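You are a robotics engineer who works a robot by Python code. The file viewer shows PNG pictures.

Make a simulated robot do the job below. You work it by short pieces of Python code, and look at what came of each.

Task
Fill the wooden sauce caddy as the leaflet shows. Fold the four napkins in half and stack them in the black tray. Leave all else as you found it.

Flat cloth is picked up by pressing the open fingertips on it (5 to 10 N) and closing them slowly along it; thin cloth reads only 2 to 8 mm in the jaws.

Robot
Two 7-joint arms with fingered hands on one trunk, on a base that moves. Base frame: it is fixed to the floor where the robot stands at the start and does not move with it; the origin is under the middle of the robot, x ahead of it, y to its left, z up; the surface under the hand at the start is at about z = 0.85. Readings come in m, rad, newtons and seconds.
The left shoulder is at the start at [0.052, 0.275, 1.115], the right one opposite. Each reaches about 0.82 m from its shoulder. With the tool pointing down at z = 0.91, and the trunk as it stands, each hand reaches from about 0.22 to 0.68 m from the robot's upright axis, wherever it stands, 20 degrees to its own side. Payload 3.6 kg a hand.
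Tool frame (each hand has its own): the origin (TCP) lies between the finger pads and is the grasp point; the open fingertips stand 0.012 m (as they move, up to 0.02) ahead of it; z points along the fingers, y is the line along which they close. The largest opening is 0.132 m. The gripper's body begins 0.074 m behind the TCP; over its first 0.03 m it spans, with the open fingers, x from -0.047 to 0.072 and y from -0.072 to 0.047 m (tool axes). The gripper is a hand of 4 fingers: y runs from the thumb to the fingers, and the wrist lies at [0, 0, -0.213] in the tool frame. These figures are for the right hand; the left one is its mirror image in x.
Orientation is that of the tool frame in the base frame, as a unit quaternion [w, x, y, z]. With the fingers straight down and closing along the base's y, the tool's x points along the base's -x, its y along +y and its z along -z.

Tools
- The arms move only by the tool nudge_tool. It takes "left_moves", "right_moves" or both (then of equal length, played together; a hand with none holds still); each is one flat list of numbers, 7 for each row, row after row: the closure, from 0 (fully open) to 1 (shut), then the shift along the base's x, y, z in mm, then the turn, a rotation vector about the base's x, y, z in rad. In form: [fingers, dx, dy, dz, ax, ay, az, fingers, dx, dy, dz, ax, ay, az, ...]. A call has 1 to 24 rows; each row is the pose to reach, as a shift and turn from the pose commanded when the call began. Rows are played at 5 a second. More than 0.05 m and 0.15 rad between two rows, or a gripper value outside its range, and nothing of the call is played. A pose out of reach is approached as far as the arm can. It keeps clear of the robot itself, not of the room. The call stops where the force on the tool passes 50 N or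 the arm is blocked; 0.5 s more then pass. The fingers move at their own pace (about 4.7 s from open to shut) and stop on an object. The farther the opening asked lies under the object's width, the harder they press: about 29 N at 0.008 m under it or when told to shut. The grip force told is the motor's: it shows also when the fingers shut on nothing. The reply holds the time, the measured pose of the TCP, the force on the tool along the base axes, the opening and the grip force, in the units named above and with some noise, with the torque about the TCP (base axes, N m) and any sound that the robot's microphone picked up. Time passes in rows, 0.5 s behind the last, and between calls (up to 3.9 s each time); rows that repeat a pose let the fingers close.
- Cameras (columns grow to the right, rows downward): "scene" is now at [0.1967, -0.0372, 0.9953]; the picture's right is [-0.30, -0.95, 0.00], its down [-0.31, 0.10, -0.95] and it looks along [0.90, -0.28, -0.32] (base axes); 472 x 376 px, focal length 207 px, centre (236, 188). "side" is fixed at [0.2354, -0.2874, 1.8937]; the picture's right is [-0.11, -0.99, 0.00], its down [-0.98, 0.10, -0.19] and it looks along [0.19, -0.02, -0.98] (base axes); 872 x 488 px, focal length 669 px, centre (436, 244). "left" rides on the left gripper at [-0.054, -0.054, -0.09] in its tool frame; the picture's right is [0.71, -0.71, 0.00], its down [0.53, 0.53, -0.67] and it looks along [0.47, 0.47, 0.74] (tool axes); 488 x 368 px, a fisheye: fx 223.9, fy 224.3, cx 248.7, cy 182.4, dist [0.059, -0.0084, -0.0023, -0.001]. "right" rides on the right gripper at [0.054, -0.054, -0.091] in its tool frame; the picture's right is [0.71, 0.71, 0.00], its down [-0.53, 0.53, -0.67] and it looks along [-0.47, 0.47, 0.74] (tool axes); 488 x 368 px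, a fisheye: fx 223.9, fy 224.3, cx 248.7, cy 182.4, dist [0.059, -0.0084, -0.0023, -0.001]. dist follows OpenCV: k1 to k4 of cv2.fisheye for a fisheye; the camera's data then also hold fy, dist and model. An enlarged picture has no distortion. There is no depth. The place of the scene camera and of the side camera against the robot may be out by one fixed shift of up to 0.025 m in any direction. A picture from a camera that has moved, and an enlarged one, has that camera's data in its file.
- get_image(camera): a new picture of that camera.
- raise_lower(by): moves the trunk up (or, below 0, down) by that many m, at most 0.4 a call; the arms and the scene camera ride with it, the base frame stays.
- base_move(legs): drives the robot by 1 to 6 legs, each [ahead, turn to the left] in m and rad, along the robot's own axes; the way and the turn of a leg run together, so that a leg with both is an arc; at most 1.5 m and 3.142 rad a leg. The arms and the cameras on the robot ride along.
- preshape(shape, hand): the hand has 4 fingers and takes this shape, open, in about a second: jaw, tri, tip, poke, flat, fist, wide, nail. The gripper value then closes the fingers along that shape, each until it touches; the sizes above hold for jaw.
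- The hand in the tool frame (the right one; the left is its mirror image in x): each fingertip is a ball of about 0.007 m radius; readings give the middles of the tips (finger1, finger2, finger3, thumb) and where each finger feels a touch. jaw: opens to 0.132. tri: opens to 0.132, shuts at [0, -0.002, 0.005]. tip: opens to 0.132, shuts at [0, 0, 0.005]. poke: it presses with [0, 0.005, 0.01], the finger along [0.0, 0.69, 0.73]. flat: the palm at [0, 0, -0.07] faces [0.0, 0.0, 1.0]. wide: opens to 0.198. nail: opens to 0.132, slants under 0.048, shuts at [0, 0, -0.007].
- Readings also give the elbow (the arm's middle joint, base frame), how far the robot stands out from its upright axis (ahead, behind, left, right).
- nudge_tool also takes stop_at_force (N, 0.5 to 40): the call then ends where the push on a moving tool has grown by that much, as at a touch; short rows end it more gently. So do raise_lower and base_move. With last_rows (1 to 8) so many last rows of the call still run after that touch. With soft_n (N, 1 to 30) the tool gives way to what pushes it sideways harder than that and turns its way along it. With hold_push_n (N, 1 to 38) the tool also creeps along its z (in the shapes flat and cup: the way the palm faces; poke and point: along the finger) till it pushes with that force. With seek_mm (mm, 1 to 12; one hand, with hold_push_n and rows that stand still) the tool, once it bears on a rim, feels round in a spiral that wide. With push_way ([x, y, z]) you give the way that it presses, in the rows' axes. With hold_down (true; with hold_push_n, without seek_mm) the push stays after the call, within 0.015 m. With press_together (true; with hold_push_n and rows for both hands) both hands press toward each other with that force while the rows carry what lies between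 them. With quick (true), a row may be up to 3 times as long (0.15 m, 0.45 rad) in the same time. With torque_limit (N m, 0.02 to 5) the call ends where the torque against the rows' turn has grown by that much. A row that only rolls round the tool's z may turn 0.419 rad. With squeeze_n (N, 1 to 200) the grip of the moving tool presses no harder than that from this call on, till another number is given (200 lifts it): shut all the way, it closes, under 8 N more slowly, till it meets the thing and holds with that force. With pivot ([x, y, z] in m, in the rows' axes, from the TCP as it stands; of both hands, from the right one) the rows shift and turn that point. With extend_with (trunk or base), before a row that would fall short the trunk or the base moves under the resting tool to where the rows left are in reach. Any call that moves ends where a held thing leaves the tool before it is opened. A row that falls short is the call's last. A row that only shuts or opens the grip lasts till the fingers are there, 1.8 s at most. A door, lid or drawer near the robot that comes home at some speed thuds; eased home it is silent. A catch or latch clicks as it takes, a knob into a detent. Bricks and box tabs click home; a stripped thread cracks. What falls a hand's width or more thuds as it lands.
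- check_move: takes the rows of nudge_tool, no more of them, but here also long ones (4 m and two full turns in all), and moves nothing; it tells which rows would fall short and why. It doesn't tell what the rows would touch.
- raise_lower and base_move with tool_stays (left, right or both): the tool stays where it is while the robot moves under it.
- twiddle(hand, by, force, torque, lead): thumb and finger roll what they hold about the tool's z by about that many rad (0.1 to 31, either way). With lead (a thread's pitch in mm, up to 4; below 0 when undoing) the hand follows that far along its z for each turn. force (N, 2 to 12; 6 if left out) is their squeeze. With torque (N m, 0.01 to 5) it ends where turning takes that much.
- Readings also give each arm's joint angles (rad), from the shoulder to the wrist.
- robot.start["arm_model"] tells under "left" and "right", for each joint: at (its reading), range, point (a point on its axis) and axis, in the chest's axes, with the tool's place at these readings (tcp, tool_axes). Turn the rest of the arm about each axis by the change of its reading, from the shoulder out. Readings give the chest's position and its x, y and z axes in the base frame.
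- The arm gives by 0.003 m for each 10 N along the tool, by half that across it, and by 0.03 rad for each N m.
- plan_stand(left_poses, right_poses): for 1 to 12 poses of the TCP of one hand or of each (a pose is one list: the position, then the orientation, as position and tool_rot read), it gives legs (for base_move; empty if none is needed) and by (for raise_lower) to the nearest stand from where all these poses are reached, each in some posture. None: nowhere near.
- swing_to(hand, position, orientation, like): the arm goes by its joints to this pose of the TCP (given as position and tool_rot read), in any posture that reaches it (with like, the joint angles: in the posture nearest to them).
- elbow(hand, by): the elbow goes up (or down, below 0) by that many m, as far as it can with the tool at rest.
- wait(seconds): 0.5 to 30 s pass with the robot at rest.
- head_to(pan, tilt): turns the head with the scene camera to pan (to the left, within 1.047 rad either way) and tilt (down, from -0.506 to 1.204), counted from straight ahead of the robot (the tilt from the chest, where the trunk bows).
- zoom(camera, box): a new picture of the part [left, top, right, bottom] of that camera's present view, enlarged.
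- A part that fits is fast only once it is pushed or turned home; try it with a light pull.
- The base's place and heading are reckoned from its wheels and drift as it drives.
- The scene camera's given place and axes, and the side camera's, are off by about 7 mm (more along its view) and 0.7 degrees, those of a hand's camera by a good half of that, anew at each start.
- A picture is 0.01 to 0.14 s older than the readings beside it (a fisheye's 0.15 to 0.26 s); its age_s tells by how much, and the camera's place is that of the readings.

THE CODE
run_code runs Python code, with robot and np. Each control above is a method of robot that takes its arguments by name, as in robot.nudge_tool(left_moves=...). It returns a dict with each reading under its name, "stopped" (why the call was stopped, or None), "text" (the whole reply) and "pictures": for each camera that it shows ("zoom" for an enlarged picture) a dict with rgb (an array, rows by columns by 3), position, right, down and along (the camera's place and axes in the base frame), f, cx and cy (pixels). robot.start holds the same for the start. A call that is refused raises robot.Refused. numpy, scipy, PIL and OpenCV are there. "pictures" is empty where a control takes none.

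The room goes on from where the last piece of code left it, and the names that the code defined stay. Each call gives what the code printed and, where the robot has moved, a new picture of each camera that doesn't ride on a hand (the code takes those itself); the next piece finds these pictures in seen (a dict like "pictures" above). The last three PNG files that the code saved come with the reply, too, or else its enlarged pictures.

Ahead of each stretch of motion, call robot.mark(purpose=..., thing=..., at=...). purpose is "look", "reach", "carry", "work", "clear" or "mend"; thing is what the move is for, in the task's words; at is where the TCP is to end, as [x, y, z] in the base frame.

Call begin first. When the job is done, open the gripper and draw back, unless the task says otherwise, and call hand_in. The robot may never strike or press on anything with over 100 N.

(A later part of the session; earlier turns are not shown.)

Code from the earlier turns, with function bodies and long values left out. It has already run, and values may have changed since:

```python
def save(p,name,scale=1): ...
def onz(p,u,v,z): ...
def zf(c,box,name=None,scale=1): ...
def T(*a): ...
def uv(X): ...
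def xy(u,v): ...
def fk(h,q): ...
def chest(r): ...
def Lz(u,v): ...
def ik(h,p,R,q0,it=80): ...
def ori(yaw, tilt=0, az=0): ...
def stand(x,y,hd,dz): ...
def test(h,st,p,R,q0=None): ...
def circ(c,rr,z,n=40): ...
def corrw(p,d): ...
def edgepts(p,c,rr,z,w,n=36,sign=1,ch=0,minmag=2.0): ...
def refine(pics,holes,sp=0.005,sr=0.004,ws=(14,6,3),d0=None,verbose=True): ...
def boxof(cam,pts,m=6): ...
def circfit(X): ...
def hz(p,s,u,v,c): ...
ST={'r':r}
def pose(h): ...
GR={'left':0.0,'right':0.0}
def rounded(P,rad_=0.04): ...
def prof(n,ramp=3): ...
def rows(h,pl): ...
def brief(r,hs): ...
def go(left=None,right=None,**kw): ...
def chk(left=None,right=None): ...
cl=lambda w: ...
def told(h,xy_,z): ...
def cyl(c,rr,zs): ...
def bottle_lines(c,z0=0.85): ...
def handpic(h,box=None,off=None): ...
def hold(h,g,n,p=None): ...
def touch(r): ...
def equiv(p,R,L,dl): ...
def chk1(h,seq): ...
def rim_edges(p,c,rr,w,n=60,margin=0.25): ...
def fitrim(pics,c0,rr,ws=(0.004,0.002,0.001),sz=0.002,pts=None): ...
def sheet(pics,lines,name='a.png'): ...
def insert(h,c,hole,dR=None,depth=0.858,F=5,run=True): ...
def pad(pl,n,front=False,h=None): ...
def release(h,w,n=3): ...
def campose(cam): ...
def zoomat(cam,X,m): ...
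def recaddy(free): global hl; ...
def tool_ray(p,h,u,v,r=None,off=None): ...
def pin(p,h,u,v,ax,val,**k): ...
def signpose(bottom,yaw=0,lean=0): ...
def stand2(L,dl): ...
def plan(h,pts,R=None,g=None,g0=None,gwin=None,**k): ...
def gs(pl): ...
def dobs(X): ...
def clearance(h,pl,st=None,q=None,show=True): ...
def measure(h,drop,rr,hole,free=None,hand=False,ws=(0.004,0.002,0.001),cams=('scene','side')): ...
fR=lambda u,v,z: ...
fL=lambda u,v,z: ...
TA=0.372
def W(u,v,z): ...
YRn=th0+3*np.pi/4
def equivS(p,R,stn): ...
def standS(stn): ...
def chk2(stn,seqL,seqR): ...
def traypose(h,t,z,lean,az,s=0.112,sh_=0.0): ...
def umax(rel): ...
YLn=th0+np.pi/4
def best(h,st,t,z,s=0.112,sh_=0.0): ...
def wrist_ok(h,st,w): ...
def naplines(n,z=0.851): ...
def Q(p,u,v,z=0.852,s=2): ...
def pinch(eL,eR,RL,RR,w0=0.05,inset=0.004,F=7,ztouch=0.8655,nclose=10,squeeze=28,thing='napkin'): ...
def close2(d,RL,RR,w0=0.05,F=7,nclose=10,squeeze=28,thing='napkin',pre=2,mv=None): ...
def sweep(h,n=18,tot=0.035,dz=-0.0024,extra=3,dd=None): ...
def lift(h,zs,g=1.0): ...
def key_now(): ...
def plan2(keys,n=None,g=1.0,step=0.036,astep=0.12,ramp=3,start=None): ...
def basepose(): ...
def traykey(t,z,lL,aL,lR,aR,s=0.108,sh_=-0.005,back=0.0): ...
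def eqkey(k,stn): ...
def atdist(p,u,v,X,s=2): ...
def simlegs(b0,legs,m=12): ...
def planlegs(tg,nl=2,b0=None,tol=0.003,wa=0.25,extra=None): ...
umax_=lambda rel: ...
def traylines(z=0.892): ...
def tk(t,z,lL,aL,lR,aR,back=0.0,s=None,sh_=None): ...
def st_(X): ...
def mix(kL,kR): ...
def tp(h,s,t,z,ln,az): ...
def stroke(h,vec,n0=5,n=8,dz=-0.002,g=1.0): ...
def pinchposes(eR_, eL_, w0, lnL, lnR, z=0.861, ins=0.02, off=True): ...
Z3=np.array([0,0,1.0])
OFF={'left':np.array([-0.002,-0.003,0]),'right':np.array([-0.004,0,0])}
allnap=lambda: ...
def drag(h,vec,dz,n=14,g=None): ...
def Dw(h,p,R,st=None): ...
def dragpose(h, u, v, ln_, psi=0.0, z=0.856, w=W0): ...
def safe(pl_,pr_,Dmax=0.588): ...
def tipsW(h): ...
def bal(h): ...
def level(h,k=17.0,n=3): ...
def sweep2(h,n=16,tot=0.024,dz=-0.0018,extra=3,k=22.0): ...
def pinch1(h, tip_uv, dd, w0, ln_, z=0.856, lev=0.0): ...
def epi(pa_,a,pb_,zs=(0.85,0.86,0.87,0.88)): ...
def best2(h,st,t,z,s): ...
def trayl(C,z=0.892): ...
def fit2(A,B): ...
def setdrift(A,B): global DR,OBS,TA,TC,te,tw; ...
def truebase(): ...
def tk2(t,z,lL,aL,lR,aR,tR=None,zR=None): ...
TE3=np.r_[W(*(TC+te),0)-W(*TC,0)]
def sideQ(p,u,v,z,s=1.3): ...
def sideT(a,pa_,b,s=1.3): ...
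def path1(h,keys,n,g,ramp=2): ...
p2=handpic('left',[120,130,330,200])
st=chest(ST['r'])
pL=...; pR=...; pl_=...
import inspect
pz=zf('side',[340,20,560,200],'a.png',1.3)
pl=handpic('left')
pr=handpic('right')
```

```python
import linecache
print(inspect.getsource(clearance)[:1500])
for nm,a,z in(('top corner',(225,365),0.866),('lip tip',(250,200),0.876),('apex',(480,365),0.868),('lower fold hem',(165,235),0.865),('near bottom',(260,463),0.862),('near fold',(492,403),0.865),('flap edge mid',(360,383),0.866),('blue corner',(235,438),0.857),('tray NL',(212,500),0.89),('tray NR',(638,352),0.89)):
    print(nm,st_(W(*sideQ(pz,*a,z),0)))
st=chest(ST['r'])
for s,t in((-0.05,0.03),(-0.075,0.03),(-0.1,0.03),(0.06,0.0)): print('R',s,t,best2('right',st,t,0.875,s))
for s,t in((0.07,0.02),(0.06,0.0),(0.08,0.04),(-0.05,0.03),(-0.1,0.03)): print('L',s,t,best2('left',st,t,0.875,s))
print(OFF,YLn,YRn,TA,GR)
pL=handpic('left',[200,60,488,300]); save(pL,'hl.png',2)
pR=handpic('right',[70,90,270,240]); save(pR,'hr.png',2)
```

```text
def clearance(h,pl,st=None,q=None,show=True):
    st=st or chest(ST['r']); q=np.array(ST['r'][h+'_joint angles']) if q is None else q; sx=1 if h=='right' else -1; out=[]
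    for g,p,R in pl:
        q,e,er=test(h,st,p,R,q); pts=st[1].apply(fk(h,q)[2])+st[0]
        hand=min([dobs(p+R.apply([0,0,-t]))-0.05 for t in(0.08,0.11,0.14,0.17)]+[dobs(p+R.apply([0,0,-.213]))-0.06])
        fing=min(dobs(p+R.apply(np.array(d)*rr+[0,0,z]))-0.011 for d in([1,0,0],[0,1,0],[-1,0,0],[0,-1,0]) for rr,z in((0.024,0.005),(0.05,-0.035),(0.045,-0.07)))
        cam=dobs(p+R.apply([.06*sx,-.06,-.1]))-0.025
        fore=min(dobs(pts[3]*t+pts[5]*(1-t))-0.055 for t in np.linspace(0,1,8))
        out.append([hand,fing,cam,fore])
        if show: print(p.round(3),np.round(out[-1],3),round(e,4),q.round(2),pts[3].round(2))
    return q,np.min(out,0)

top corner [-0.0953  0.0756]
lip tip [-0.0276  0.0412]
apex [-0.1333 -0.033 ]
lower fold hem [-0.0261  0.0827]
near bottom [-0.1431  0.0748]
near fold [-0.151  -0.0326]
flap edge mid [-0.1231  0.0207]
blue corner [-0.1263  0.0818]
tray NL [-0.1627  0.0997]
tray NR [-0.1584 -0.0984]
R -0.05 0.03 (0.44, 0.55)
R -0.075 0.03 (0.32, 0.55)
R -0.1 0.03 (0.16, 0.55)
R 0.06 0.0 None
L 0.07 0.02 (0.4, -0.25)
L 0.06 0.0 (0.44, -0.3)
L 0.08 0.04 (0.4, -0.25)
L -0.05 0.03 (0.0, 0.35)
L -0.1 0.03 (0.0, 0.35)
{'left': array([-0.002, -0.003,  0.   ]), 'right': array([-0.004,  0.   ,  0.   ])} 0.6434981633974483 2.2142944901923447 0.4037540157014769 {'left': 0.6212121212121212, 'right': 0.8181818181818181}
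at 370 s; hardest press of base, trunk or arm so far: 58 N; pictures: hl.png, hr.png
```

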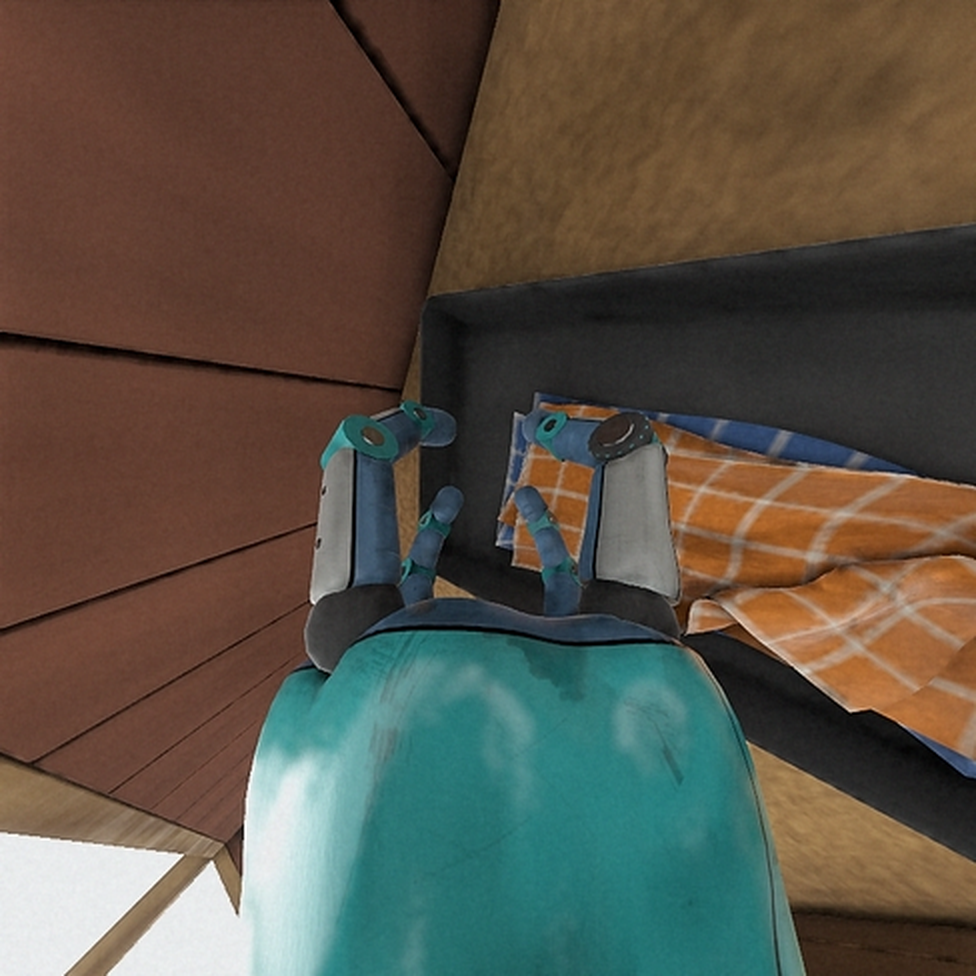

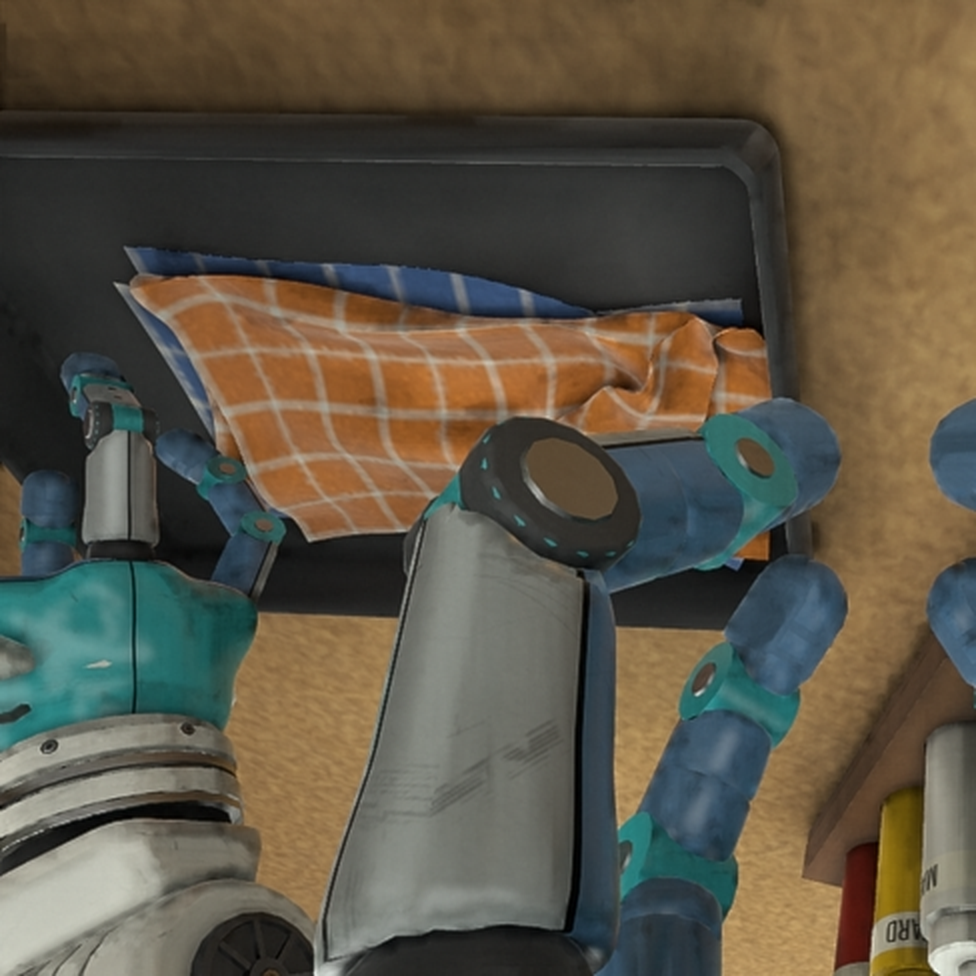

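```python
print(best2('right',st,0.047,0.875,-0.08),best2('right',st,0.047,0.875,-0.1),best2('right',st,0.047,0.875,-0.12),best2('left',st,0.028,0.875,0.065))
k1=tp('left',0.08,0.005,0.915,0.52,-0.27)+tp('right',-0.15,-0.02,1.0,0.15,0.5)
k2=tp('left',0.068,0.024,0.895,0.43,-0.25)+tp('right',-0.088,0.04,0.925,0.34,0.55)
k3=tp('left',0.066,0.027,0.878,0.43,-0.25)+tp('right',-0.08,0.047,0.882,0.37,0.55)
pl_,pr_=plan2([k1,k2,k3],n=12,ramp=2,g=1.0)
if safe(pl_,pr_):
    robot.mark(purpose='mend',thing='orange napkin',at=[float(x) for x in pr_[-1][1]])
    r=go(pl_,pr_,squeeze_n=8)
    pL=handpic('left',[150,60,450,300]); save(pL,'hl.png',2)
    pR=handpic('right',[90,60,400,300]); save(pR,'hr.png',2)
    pz=zf('side',[290,0,480,180]); save(pz,'sd.png',1.3)
```

```text
(0.28, 0.65) (0.2, 0.7) (0.12, 0.75) (0.36, -0.25)
left Dmax 0.575 q2min 0.47 clear [0.195 0.256 0.295 0.058] g 1.0 1.0
right Dmax 0.566 q2min 0.05 clear [0.092 0.106 0.183 0.071] g 1.0 1.0
every row is in reach
left t 372.6 pos [0.8138, -0.1969, 0.8784] zdir [ 0.387 -0.164 -0.908] yaw -0.521 F [0.0, -0.4, 0.4] w 0.0 grip 3.0 q [1.391, 0.492, -1.417, 0.873, -1.785, 0.963, -1.148]
right t 372.6 pos [0.6697, -0.2177, 0.8823] zdir [ 0.331  0.142 -0.933] yaw 1.017 F [-0.2, 0.2, -0.1] w 0.0 grip 8.2 q [1.559, 0.058, -1.504, 0.913, -1.735, 1.019, 1.534]
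left joints allow a turn about the tool's z of: [1.745, -4.189]
right joints allow a turn about the tool's z of: [1.571, -4.538]
hardest press of base, trunk or arm so far: 58 N
stops so far: 2
at 373 s; hardest press of base, trunk or arm so far: 58 N; pictures: scene, side, hl.png, hr.png, sd.png
```

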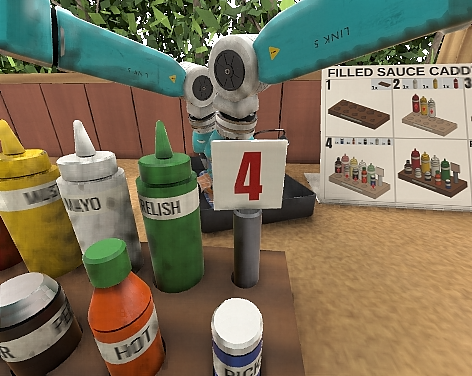

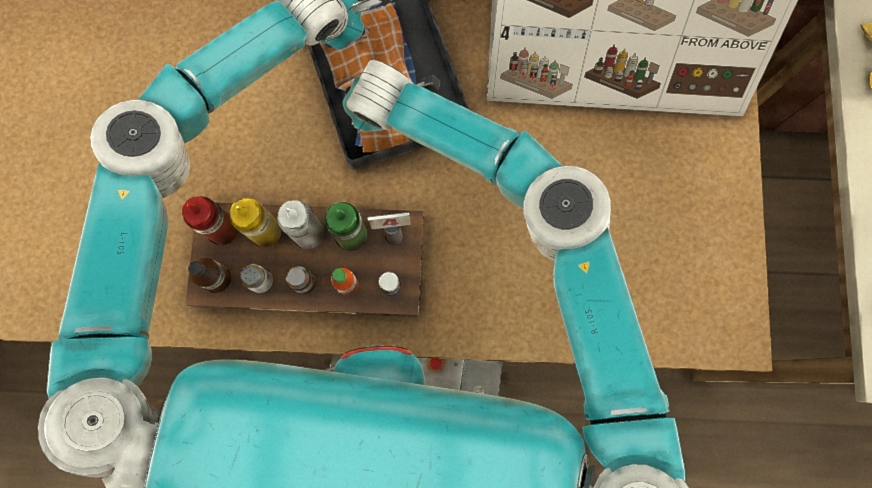

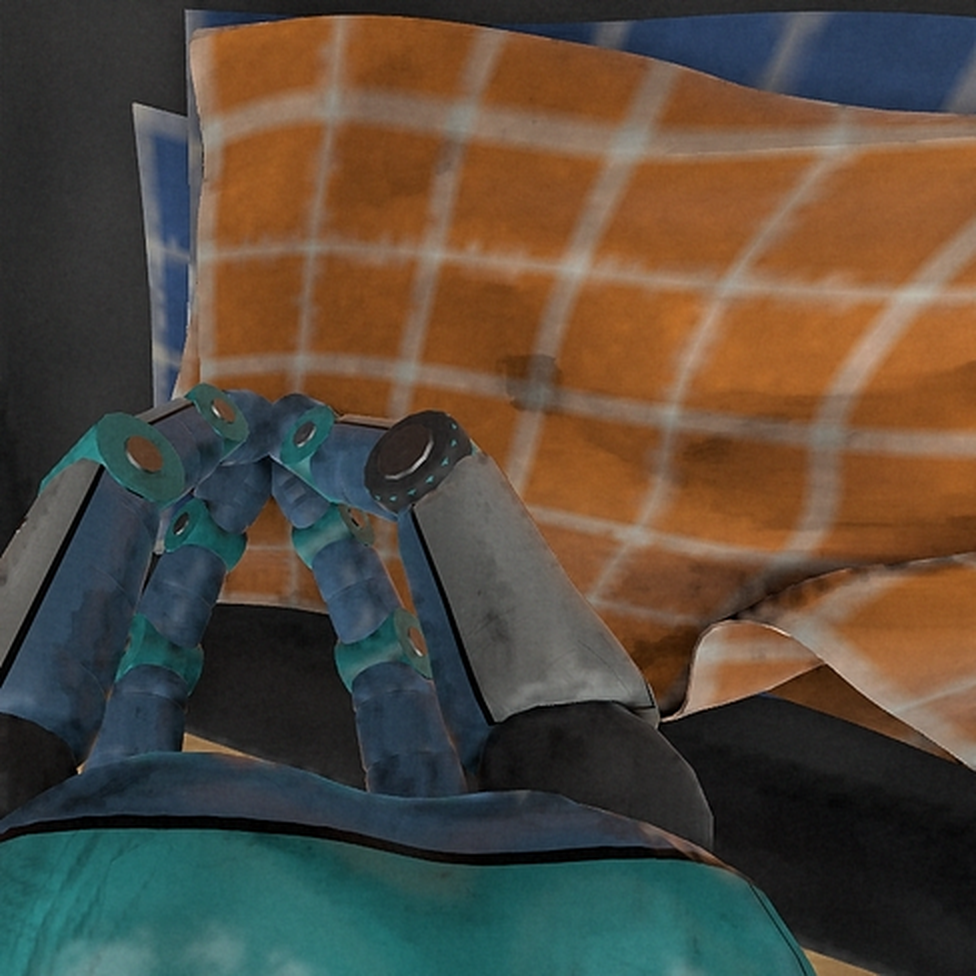

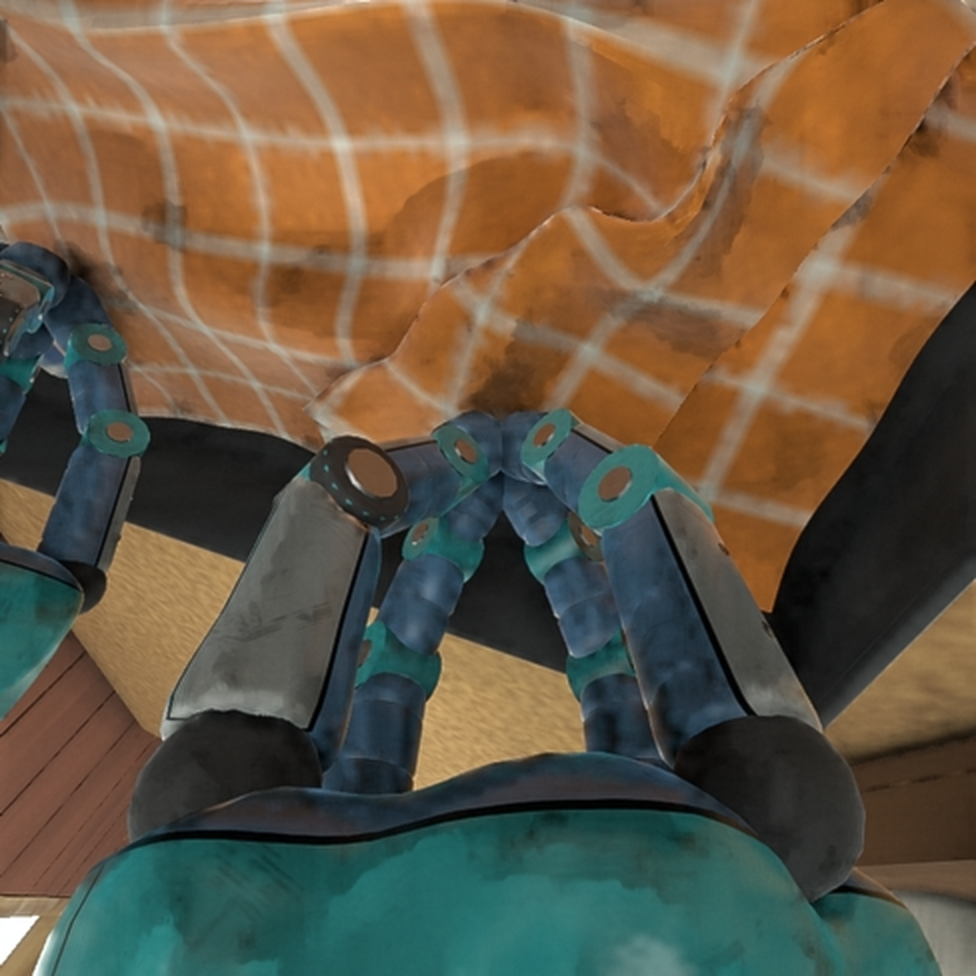

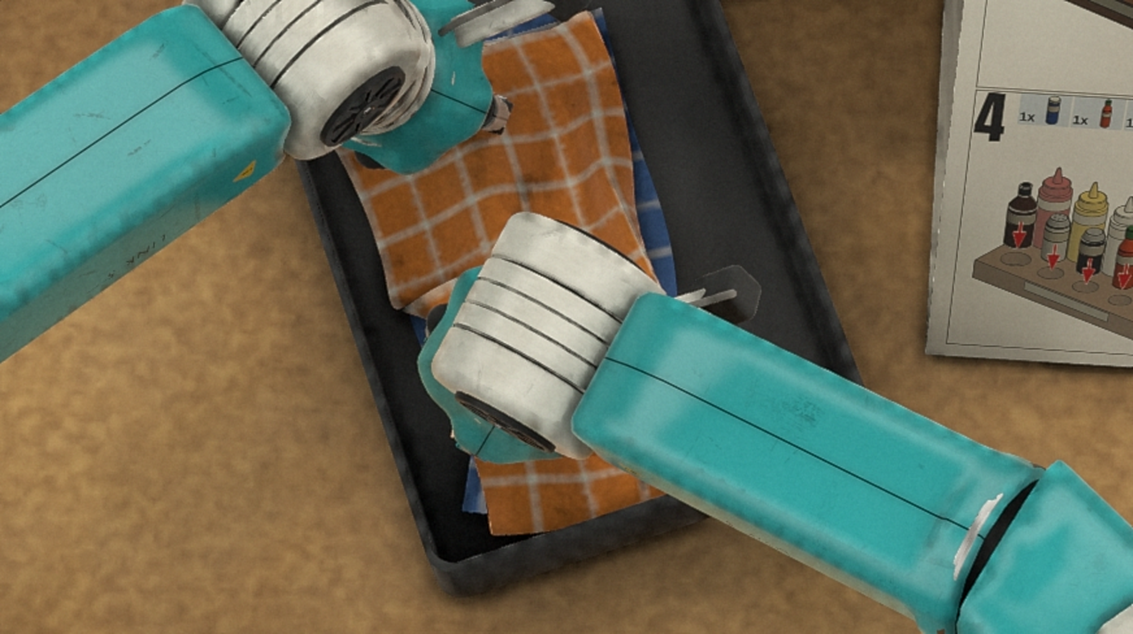

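```python
p0,R0=pose('left'); pt=p0-TE3*0.007+Z3*(-0.005)
robot.mark(purpose='mend',thing='orange napkin',at=[float(x) for x in pt-Z3*0.006])
r=go([(1.0,(p0+pt)/2,R0)]+[(1.0,pt,R0)]*5,None,hold_push_n=8,hold_down=True,push_way=[0,0,-1]); print(r['text'][-600:])
p0,R0=pose('right')
r=go(None,[(1.0,p0-TE3*0.002*min(i+1,2)-Z3*0.004*(i+1),R0) for i in range(5)],stop_at_force=3); print(r['stopped'],r['left_force'],r['left_position'])
pL=handpic('left',[150,60,450,300]); save(pL,'hl.png',2)
pR=handpic('right',[90,60,400,300]); save(pR,'hr.png',2)
```

```text
left t 374.3 pos [0.8075, -0.1983, 0.8667] zdir [ 0.39  -0.167 -0.906] yaw -0.519 F [-1.0, 1.7, 8.5] w 0.0 grip 8.1 q [1.374, 0.492, -1.429, 0.897, -1.808, 0.942, -1.114]
left joints allow a turn about the tool's z of: [1.92, -4.189]
hardest press of base, trunk or arm so far: 58 N
stops so far: 2
0002, 0.007, 0.0057], [-0.0058, 0.0001, 0.0057], [0.0, -0.0062, 0.0057]]
right_joint angles: [1.557, 0.056, -1.504, 0.906, -1.733, 1.019, 1.529]
right_elbow: [0.406, -0.455, 1.149]
left joints allow a turn about the tool's z of: [1.92, -4.189]
trunk travel left (down, up): [-0.445, 0.231]
robot x, y, heading: [0.1134, -0.207, -0.217]
stands out: [0.7, 0.26, 0.4, 0.35]
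chest position: [0.1175, -0.2089, 1.1681]
chest axes: [[0.9764, -0.2149, -0.0224], [0.2149, 0.9766, 0.0001], [0.0218, -0.0049, 0.9997]]
head pan, tilt: [0.201, 0.4]
hardest press of base, trunk or arm so far: 58 N
stops so far: 2
right t 375.9 pos [0.666, -0.2187, 0.8681] zdir [ 0.332  0.145 -0.932] yaw 1.017 F [0.1, -0.2, 1.1] w 0.0 grip 7.7 q [1.534, 0.051, -1.52, 0.909, -1.751, 0.998, 1.543]
STOPPED stopped in row 5 (right hand): the force on the tool changed by as much as was asked; the commanded pose now lies on the row's line, as far along as the tool got
right joints allow a turn about the tool's z of: [1.571, -4.538]
hardest press of base, trunk or arm so far: 58 N
stops so far: 2
stopped in row 5 (right hand): the force on the tool changed by as much as was asked; the commanded pose now lies on the row's line, as far along as the tool got
stopped in row 5 (right hand): the force on the tool changed by as much as was asked; the commanded pose now lies on the row's line, as far along as the tool got [-1.2, 1.4, 8.4] [0.8075, -0.1983, 0.8667]
at 376 s; hardest press of base, trunk or arm so far: 58 N; pictures: scene, side, hl.png, hr.png
```

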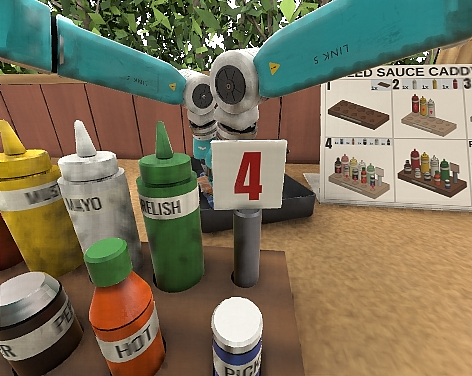

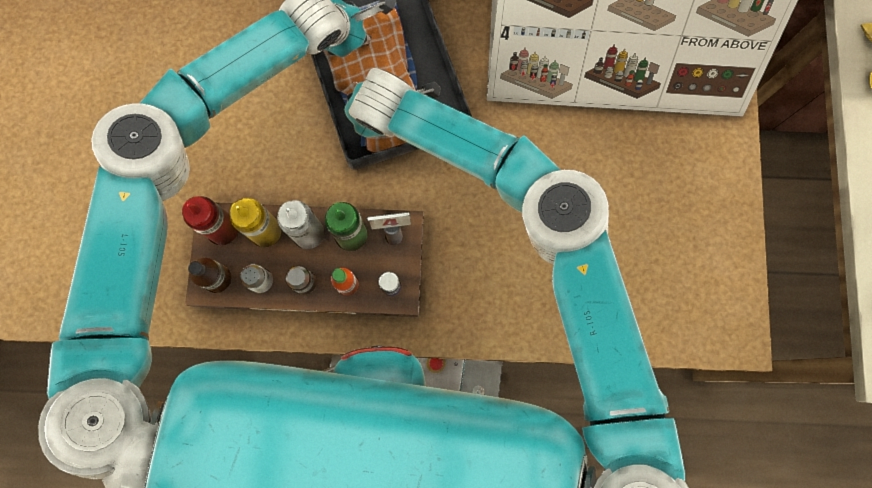

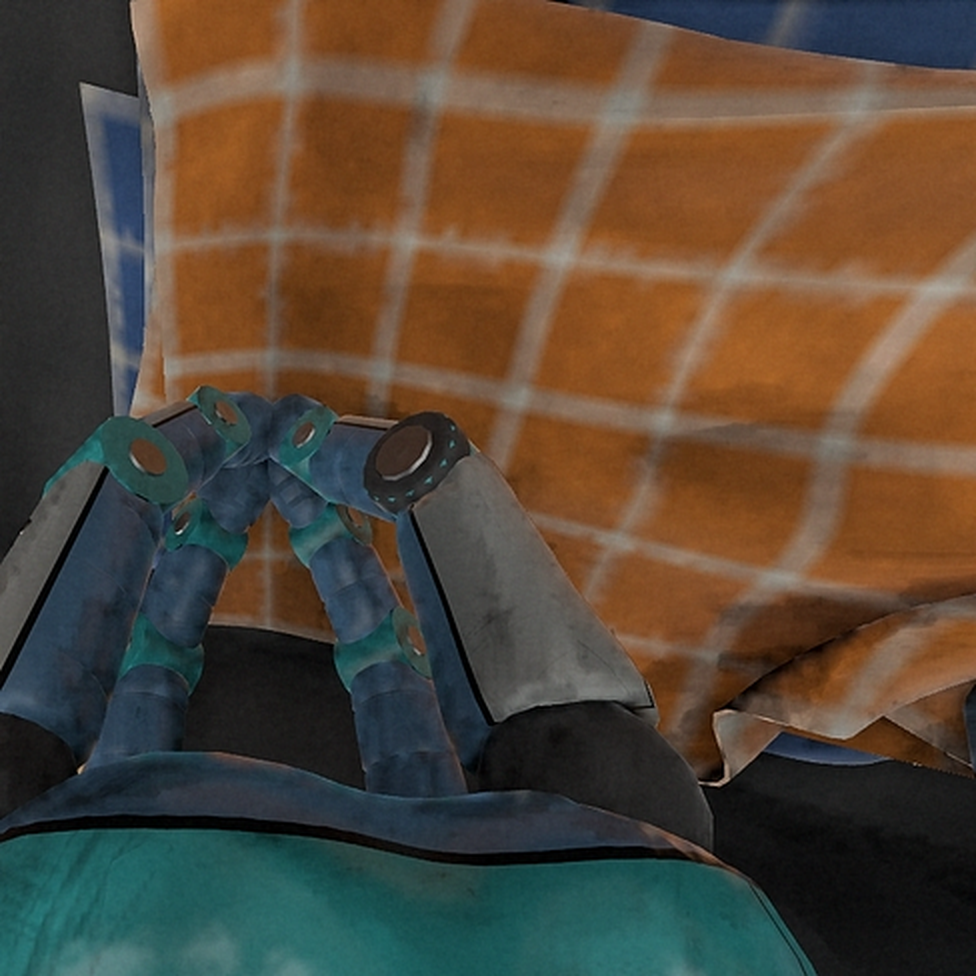

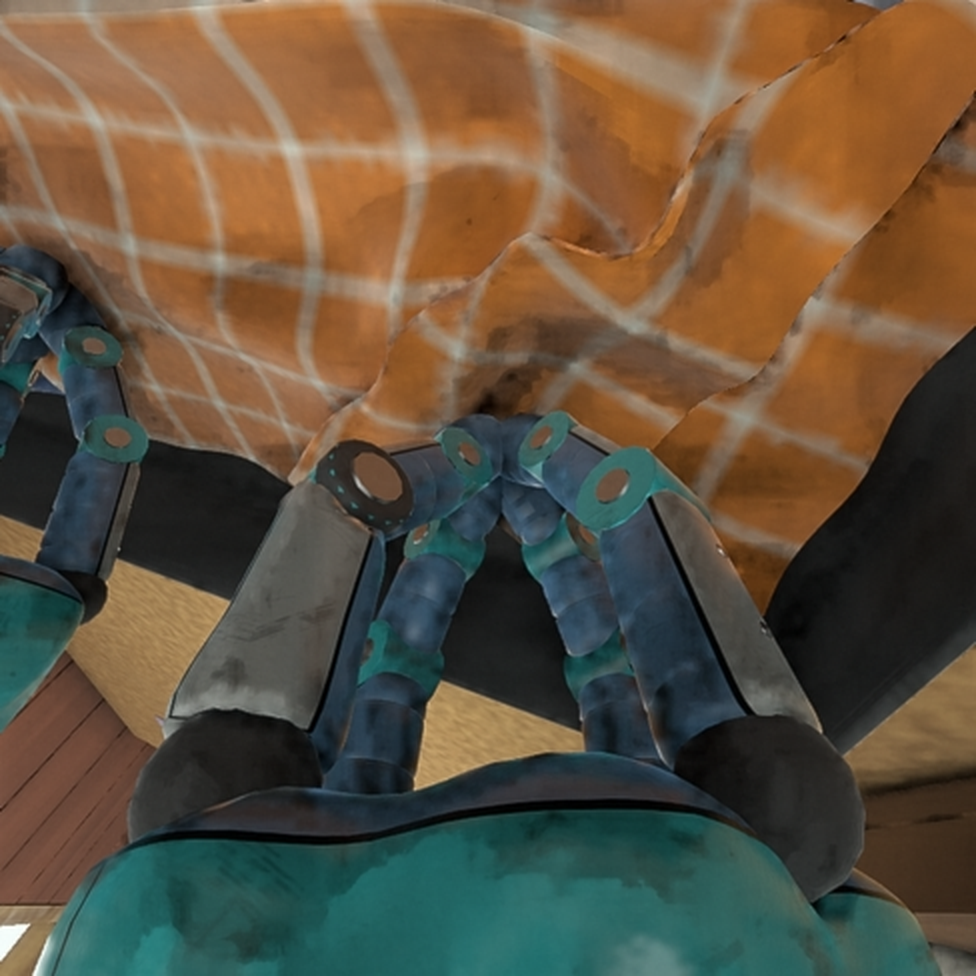

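```python
p0,R0=pose('right'); print(st_(p0+OFF['right']))
kA=tp('right',-0.104,0.047,p0[2]-0.0012,0.24,0.62)
pr_=path1('right',[kA],6,1.0,ramp=1); pr_=[(g,np.r_[p[:2],p[2]-0.0007],R) for g,p,R in pr_]
if safe(None,pr_):
    robot.mark(purpose='mend',thing='orange napkin',at=[float(x) for x in pr_[-1][1]])
    r=go(None,pr_); print(r['left_force'])
    pL=handpic('left',[250,100,488,320]); save(pL,'hl.png',2)
    pR=handpic('right',[90,60,400,300]); save(pR,'hr.png',2)
    pz=zf('side',[290,0,480,180]); save(pz,'sd.png',1.3)
```

```text
[-0.0843  0.0473]
right Dmax 0.572 q2min 0.02 clear [0.083 0.103 0.176 0.062] g 1.0 1.0
every row is in reach
right t 377.4 pos [0.6476, -0.2243, 0.8677] zdir [ 0.215  0.108 -0.971] yaw 1.033 F [1.7, 0.5, 4.1] w 0.0 grip 7.6 q [1.539, 0.031, -1.491, 0.86, -1.655, 1.119, 1.463]
right joints allow a turn about the tool's z of: [1.571, -4.363]
hardest press of base, trunk or arm so far: 58 N
stops so far: 2
[-1.2, 1.2, 8.1]
at 377 s; hardest press of base, trunk or arm so far: 58 N; pictures: scene, side, hl.png, hr.png, sd.png
```

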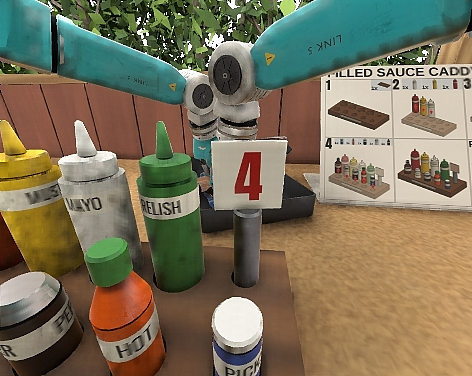

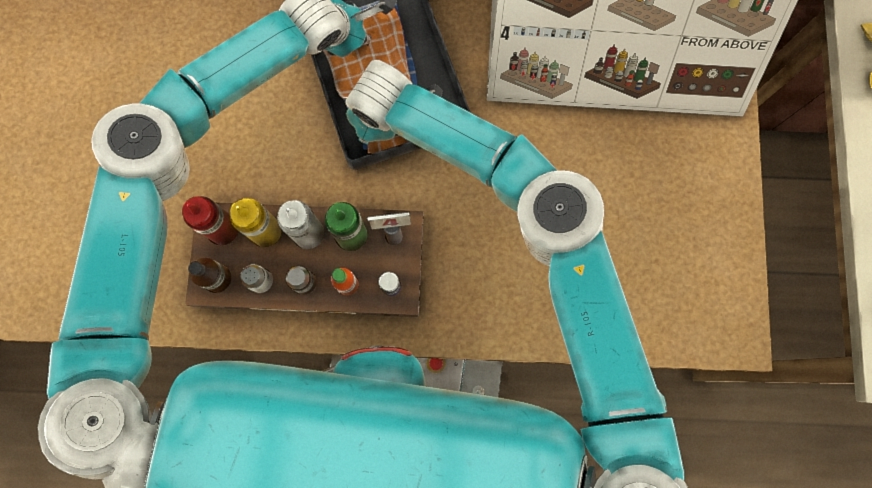

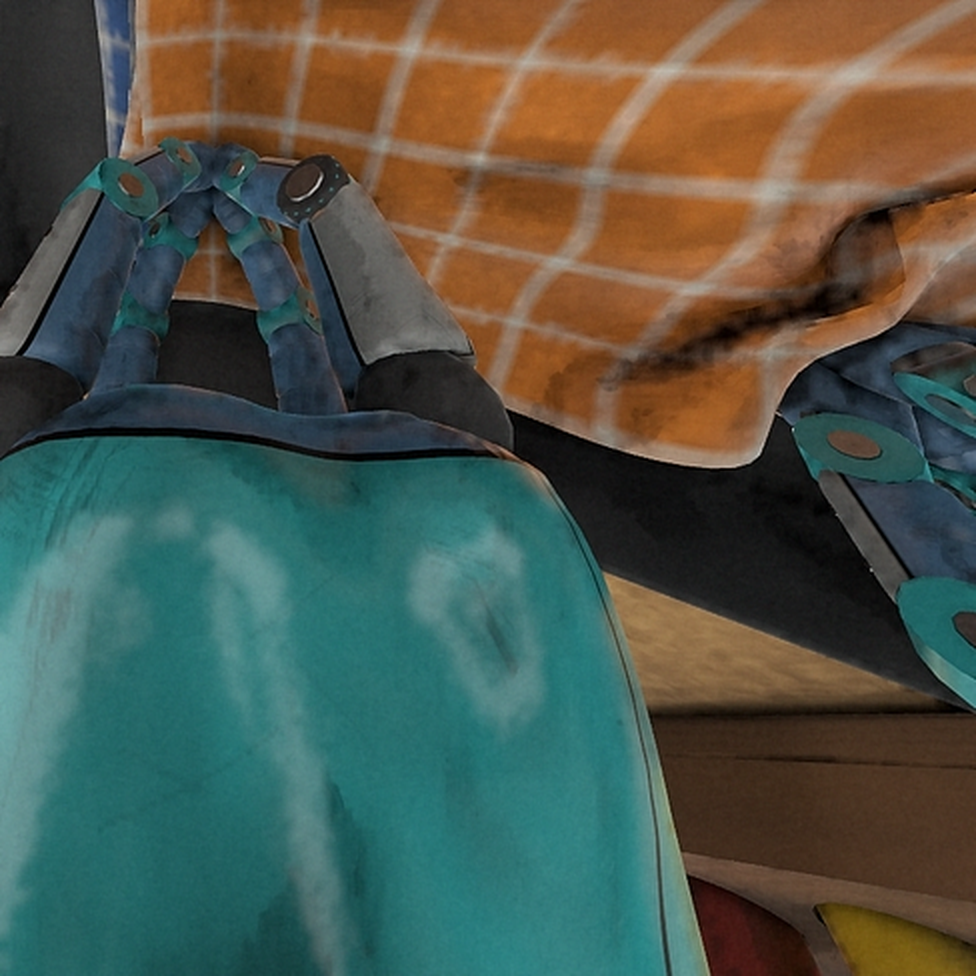

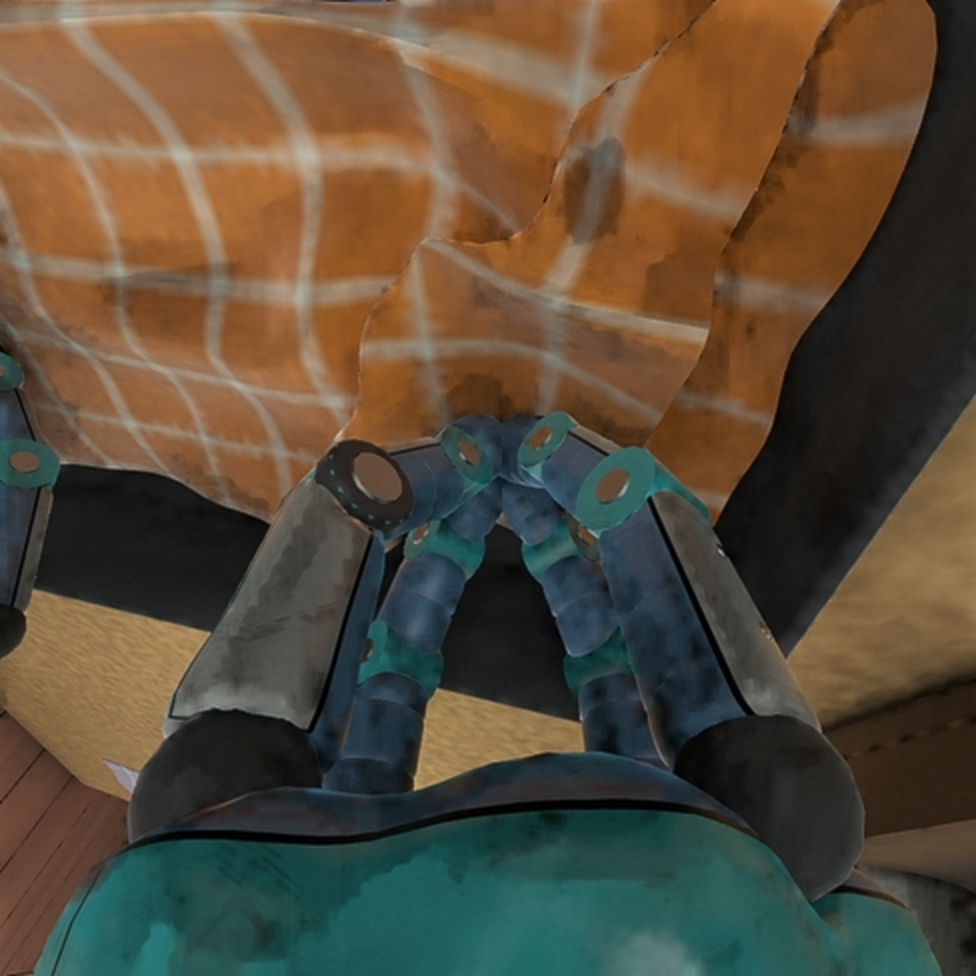

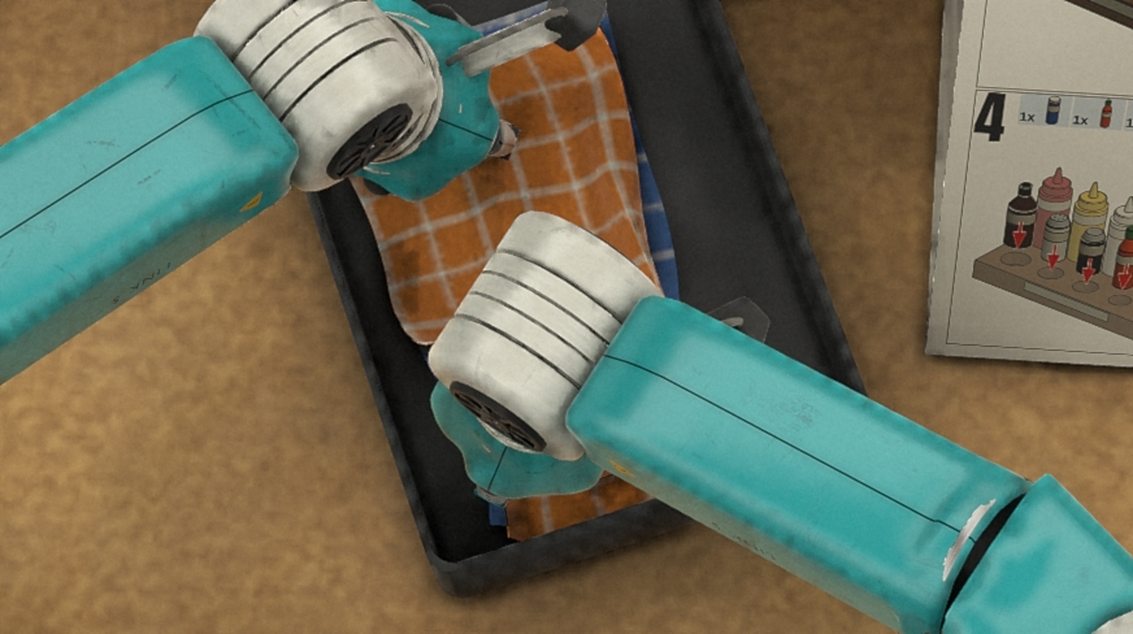

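```python
p0,R0=pose('right'); print(st_(p0+OFF['right']))
kA=tp('right',-0.122,0.049,p0[2]-0.0006,0.13,0.7)
pr_=path1('right',[kA],6,1.0,ramp=1)
if safe(None,pr_):
    robot.mark(purpose='mend',thing='orange napkin',at=[float(x) for x in pr_[-1][1]])
    r=go(None,pr_,stop_at_force=6); print(r['left_force'],st_(pose('right')[0]+OFF['right']))
    pL=handpic('left',[250,100,488,320]); save(pL,'hl.png',2)
    pR=handpic('right',[90,60,400,300]); save(pR,'hr.png',2)
    pz=zf('side',[290,0,480,180]); save(pz,'sd.png',1.3)
```

```text
[-0.1035  0.0466]
right Dmax 0.576 q2min -0.0 clear [0.09  0.091 0.167 0.064] g 1.0 1.0
every row is in reach
right t 379.0 pos [0.6287, -0.2272, 0.8674] zdir [ 0.108  0.069 -0.992] yaw 1.041 F [2.1, 0.2, 4.6] w 0.0 grip 7.9 q [1.546, 0.002, -1.473, 0.805, -1.583, 1.23, 1.415]
right joints allow a turn about the tool's z of: [1.571, -4.363]
hardest press of base, trunk or arm so far: 58 N
stops so far: 2
[-1.3, 1.0, 8.1] [-0.1225  0.0487]
at 379 s; hardest press of base, trunk or arm so far: 58 N; pictures: scene, side, hl.png, hr.png, sd.png
```

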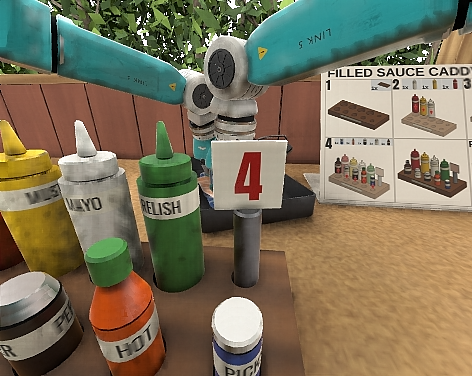

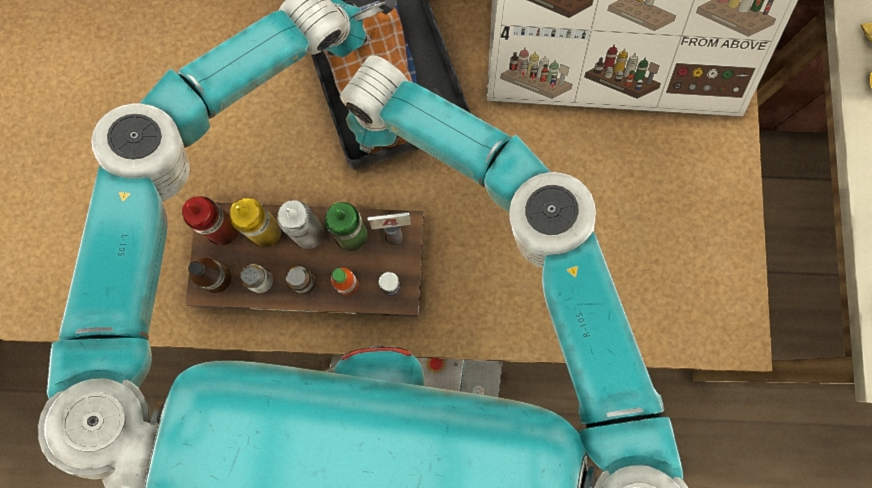

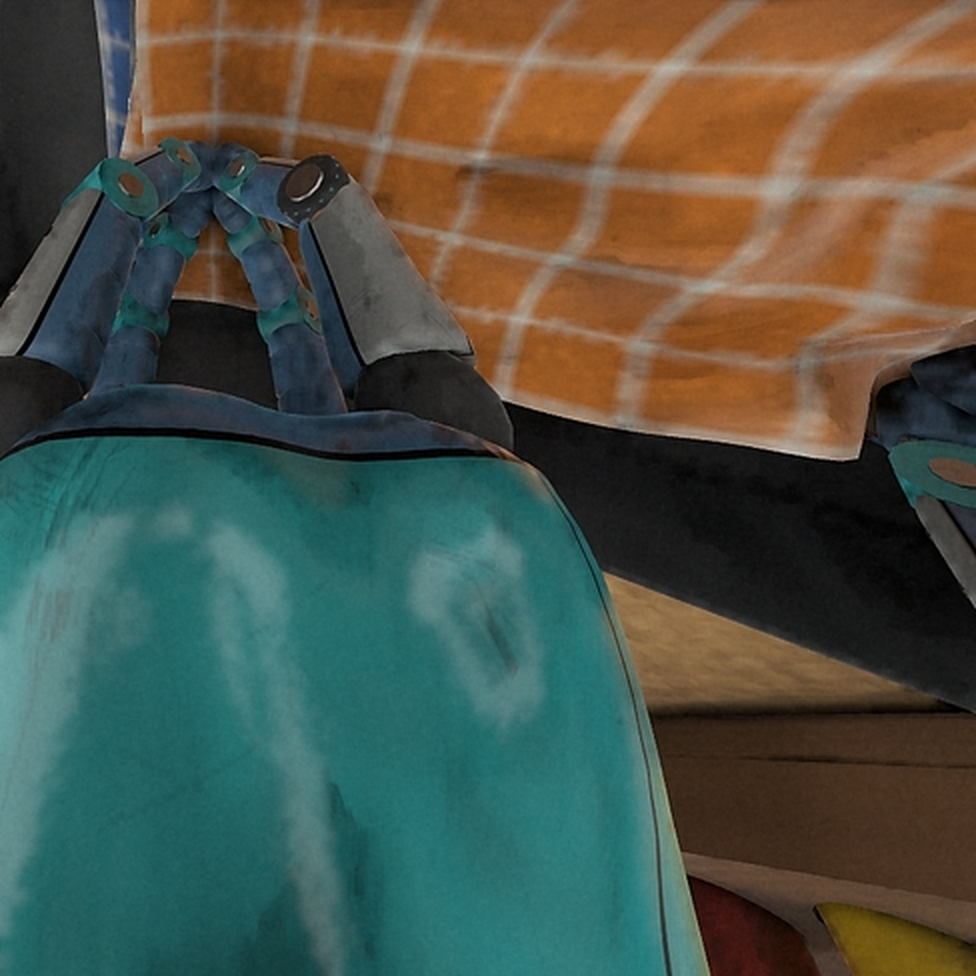

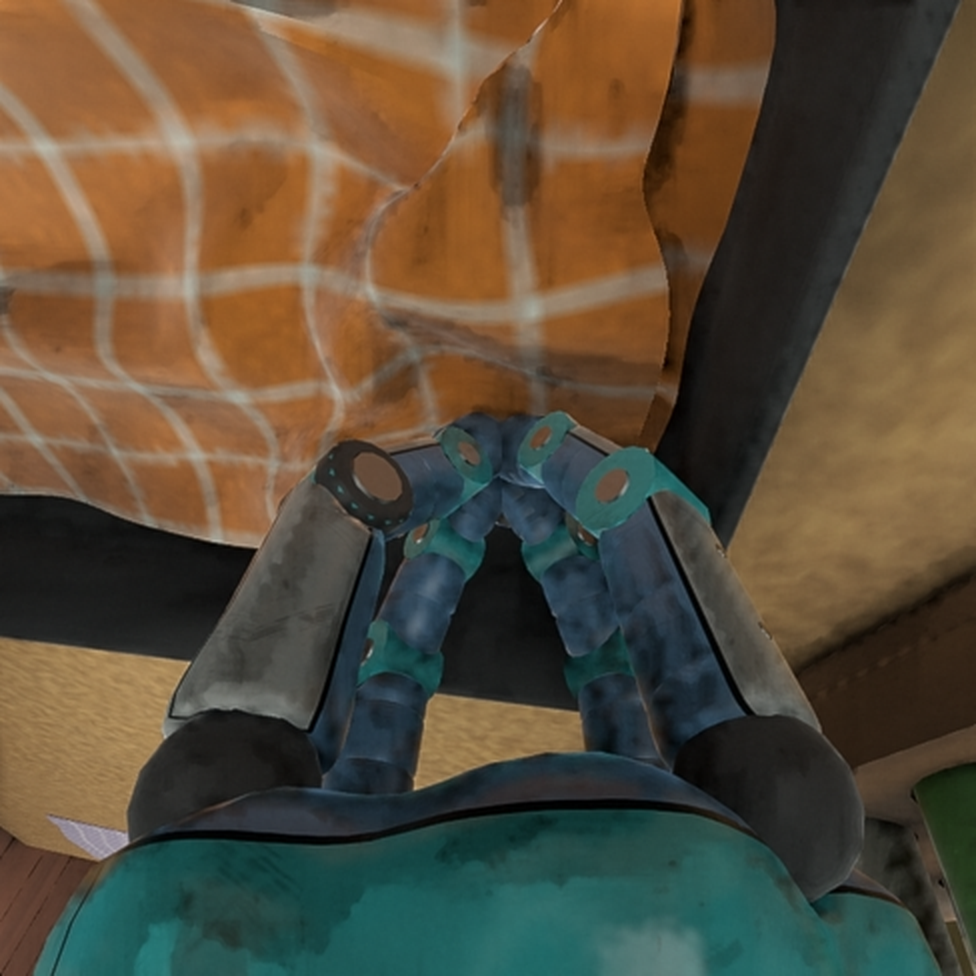

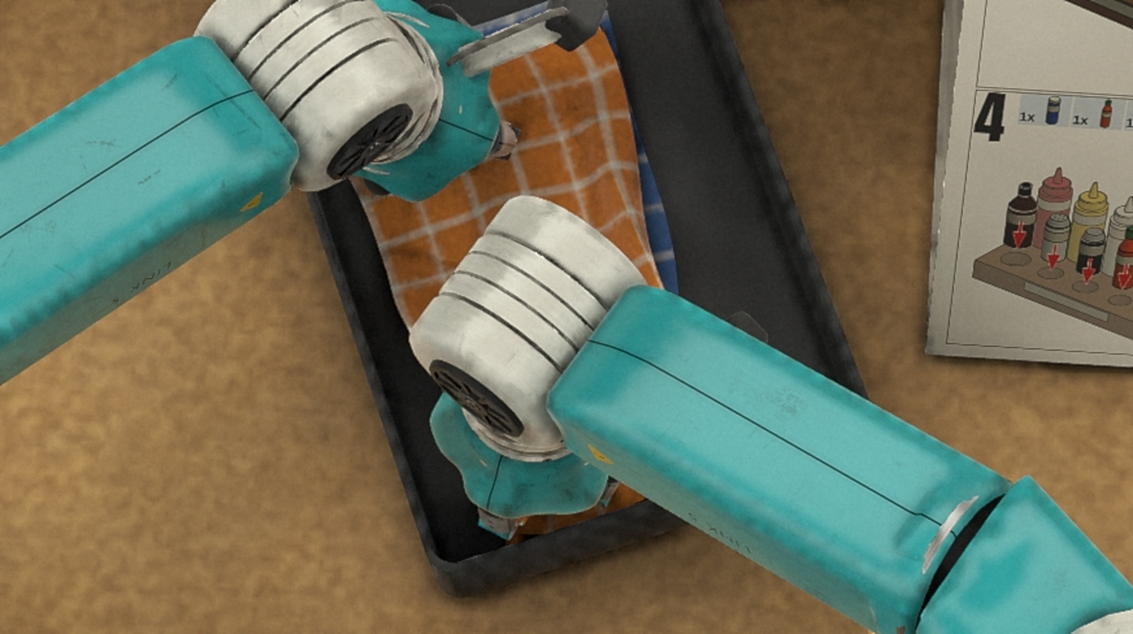

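```python
k0=key_now()
k1=(k0[0]+Z3*0.02,k0[1],k0[2]+Z3*0.02+TE3*0.002,k0[3])
k2=tp('left',0.05,0.035,0.95,0.36,-0.25)+tp('right',-0.135,0.0,0.975,0.12,0.55)
pl_,pr_=plan2([k1,k2],n=8,ramp=2,g=cl(0.06))
pl_=[(1.0 if i<2 else g,p,R) for i,(g,p,R) in enumerate(pl_)]; pr_=[(1.0 if i<2 else g,p,R) for i,(g,p,R) in enumerate(pr_)]
if safe(pl_,pr_):
    robot.mark(purpose='clear',thing='orange napkin',at=[float(x) for x in pl_[-1][1]])
    r=go(pl_,pr_)
    pL=handpic('left',[170,40,450,280]); save(pL,'hl.png',2)
    pR=handpic('right',[70,60,330,270]); save(pR,'hr.png',2)
    pz=zf('side',[290,0,480,180]); save(pz,'sd.png',1.3)
```

```text
left Dmax 0.568 q2min 0.5 clear [0.187 0.241 0.287 0.058] g 1.0 0.55
right Dmax 0.576 q2min 0.0 clear [0.091 0.091 0.168 0.07 ] g 1.0 0.55
every row is in reach
left t 381.0 pos [0.7971, -0.1928, 0.946] zdir [ 0.322 -0.137 -0.937] yaw -0.517 F [-0.7, 0.1, -0.5] w 0.06 grip 0.2 q [1.492, 0.576, -1.384, 0.986, -1.7, 1.147, -1.129]
right t 381.0 pos [0.6294, -0.2773, 0.9732] zdir [ 0.11   0.053 -0.993] yaw 1.048 F [-0.1, 0.2, -0.1] w 0.0606 grip 0.1 q [1.679, 0.255, -1.398, 1.086, -1.511, 1.377, 1.463]
left joints allow a turn about the tool's z of: [1.745, -4.189]
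right joints allow a turn about the tool's z of: [1.571, -4.363]
hardest press of base, trunk or arm so far: 58 N
stops so far: 2
at 381 s; hardest press of base, trunk or arm so far: 58 N; pictures: scene, side, hl.png, hr.png, sd.png
```

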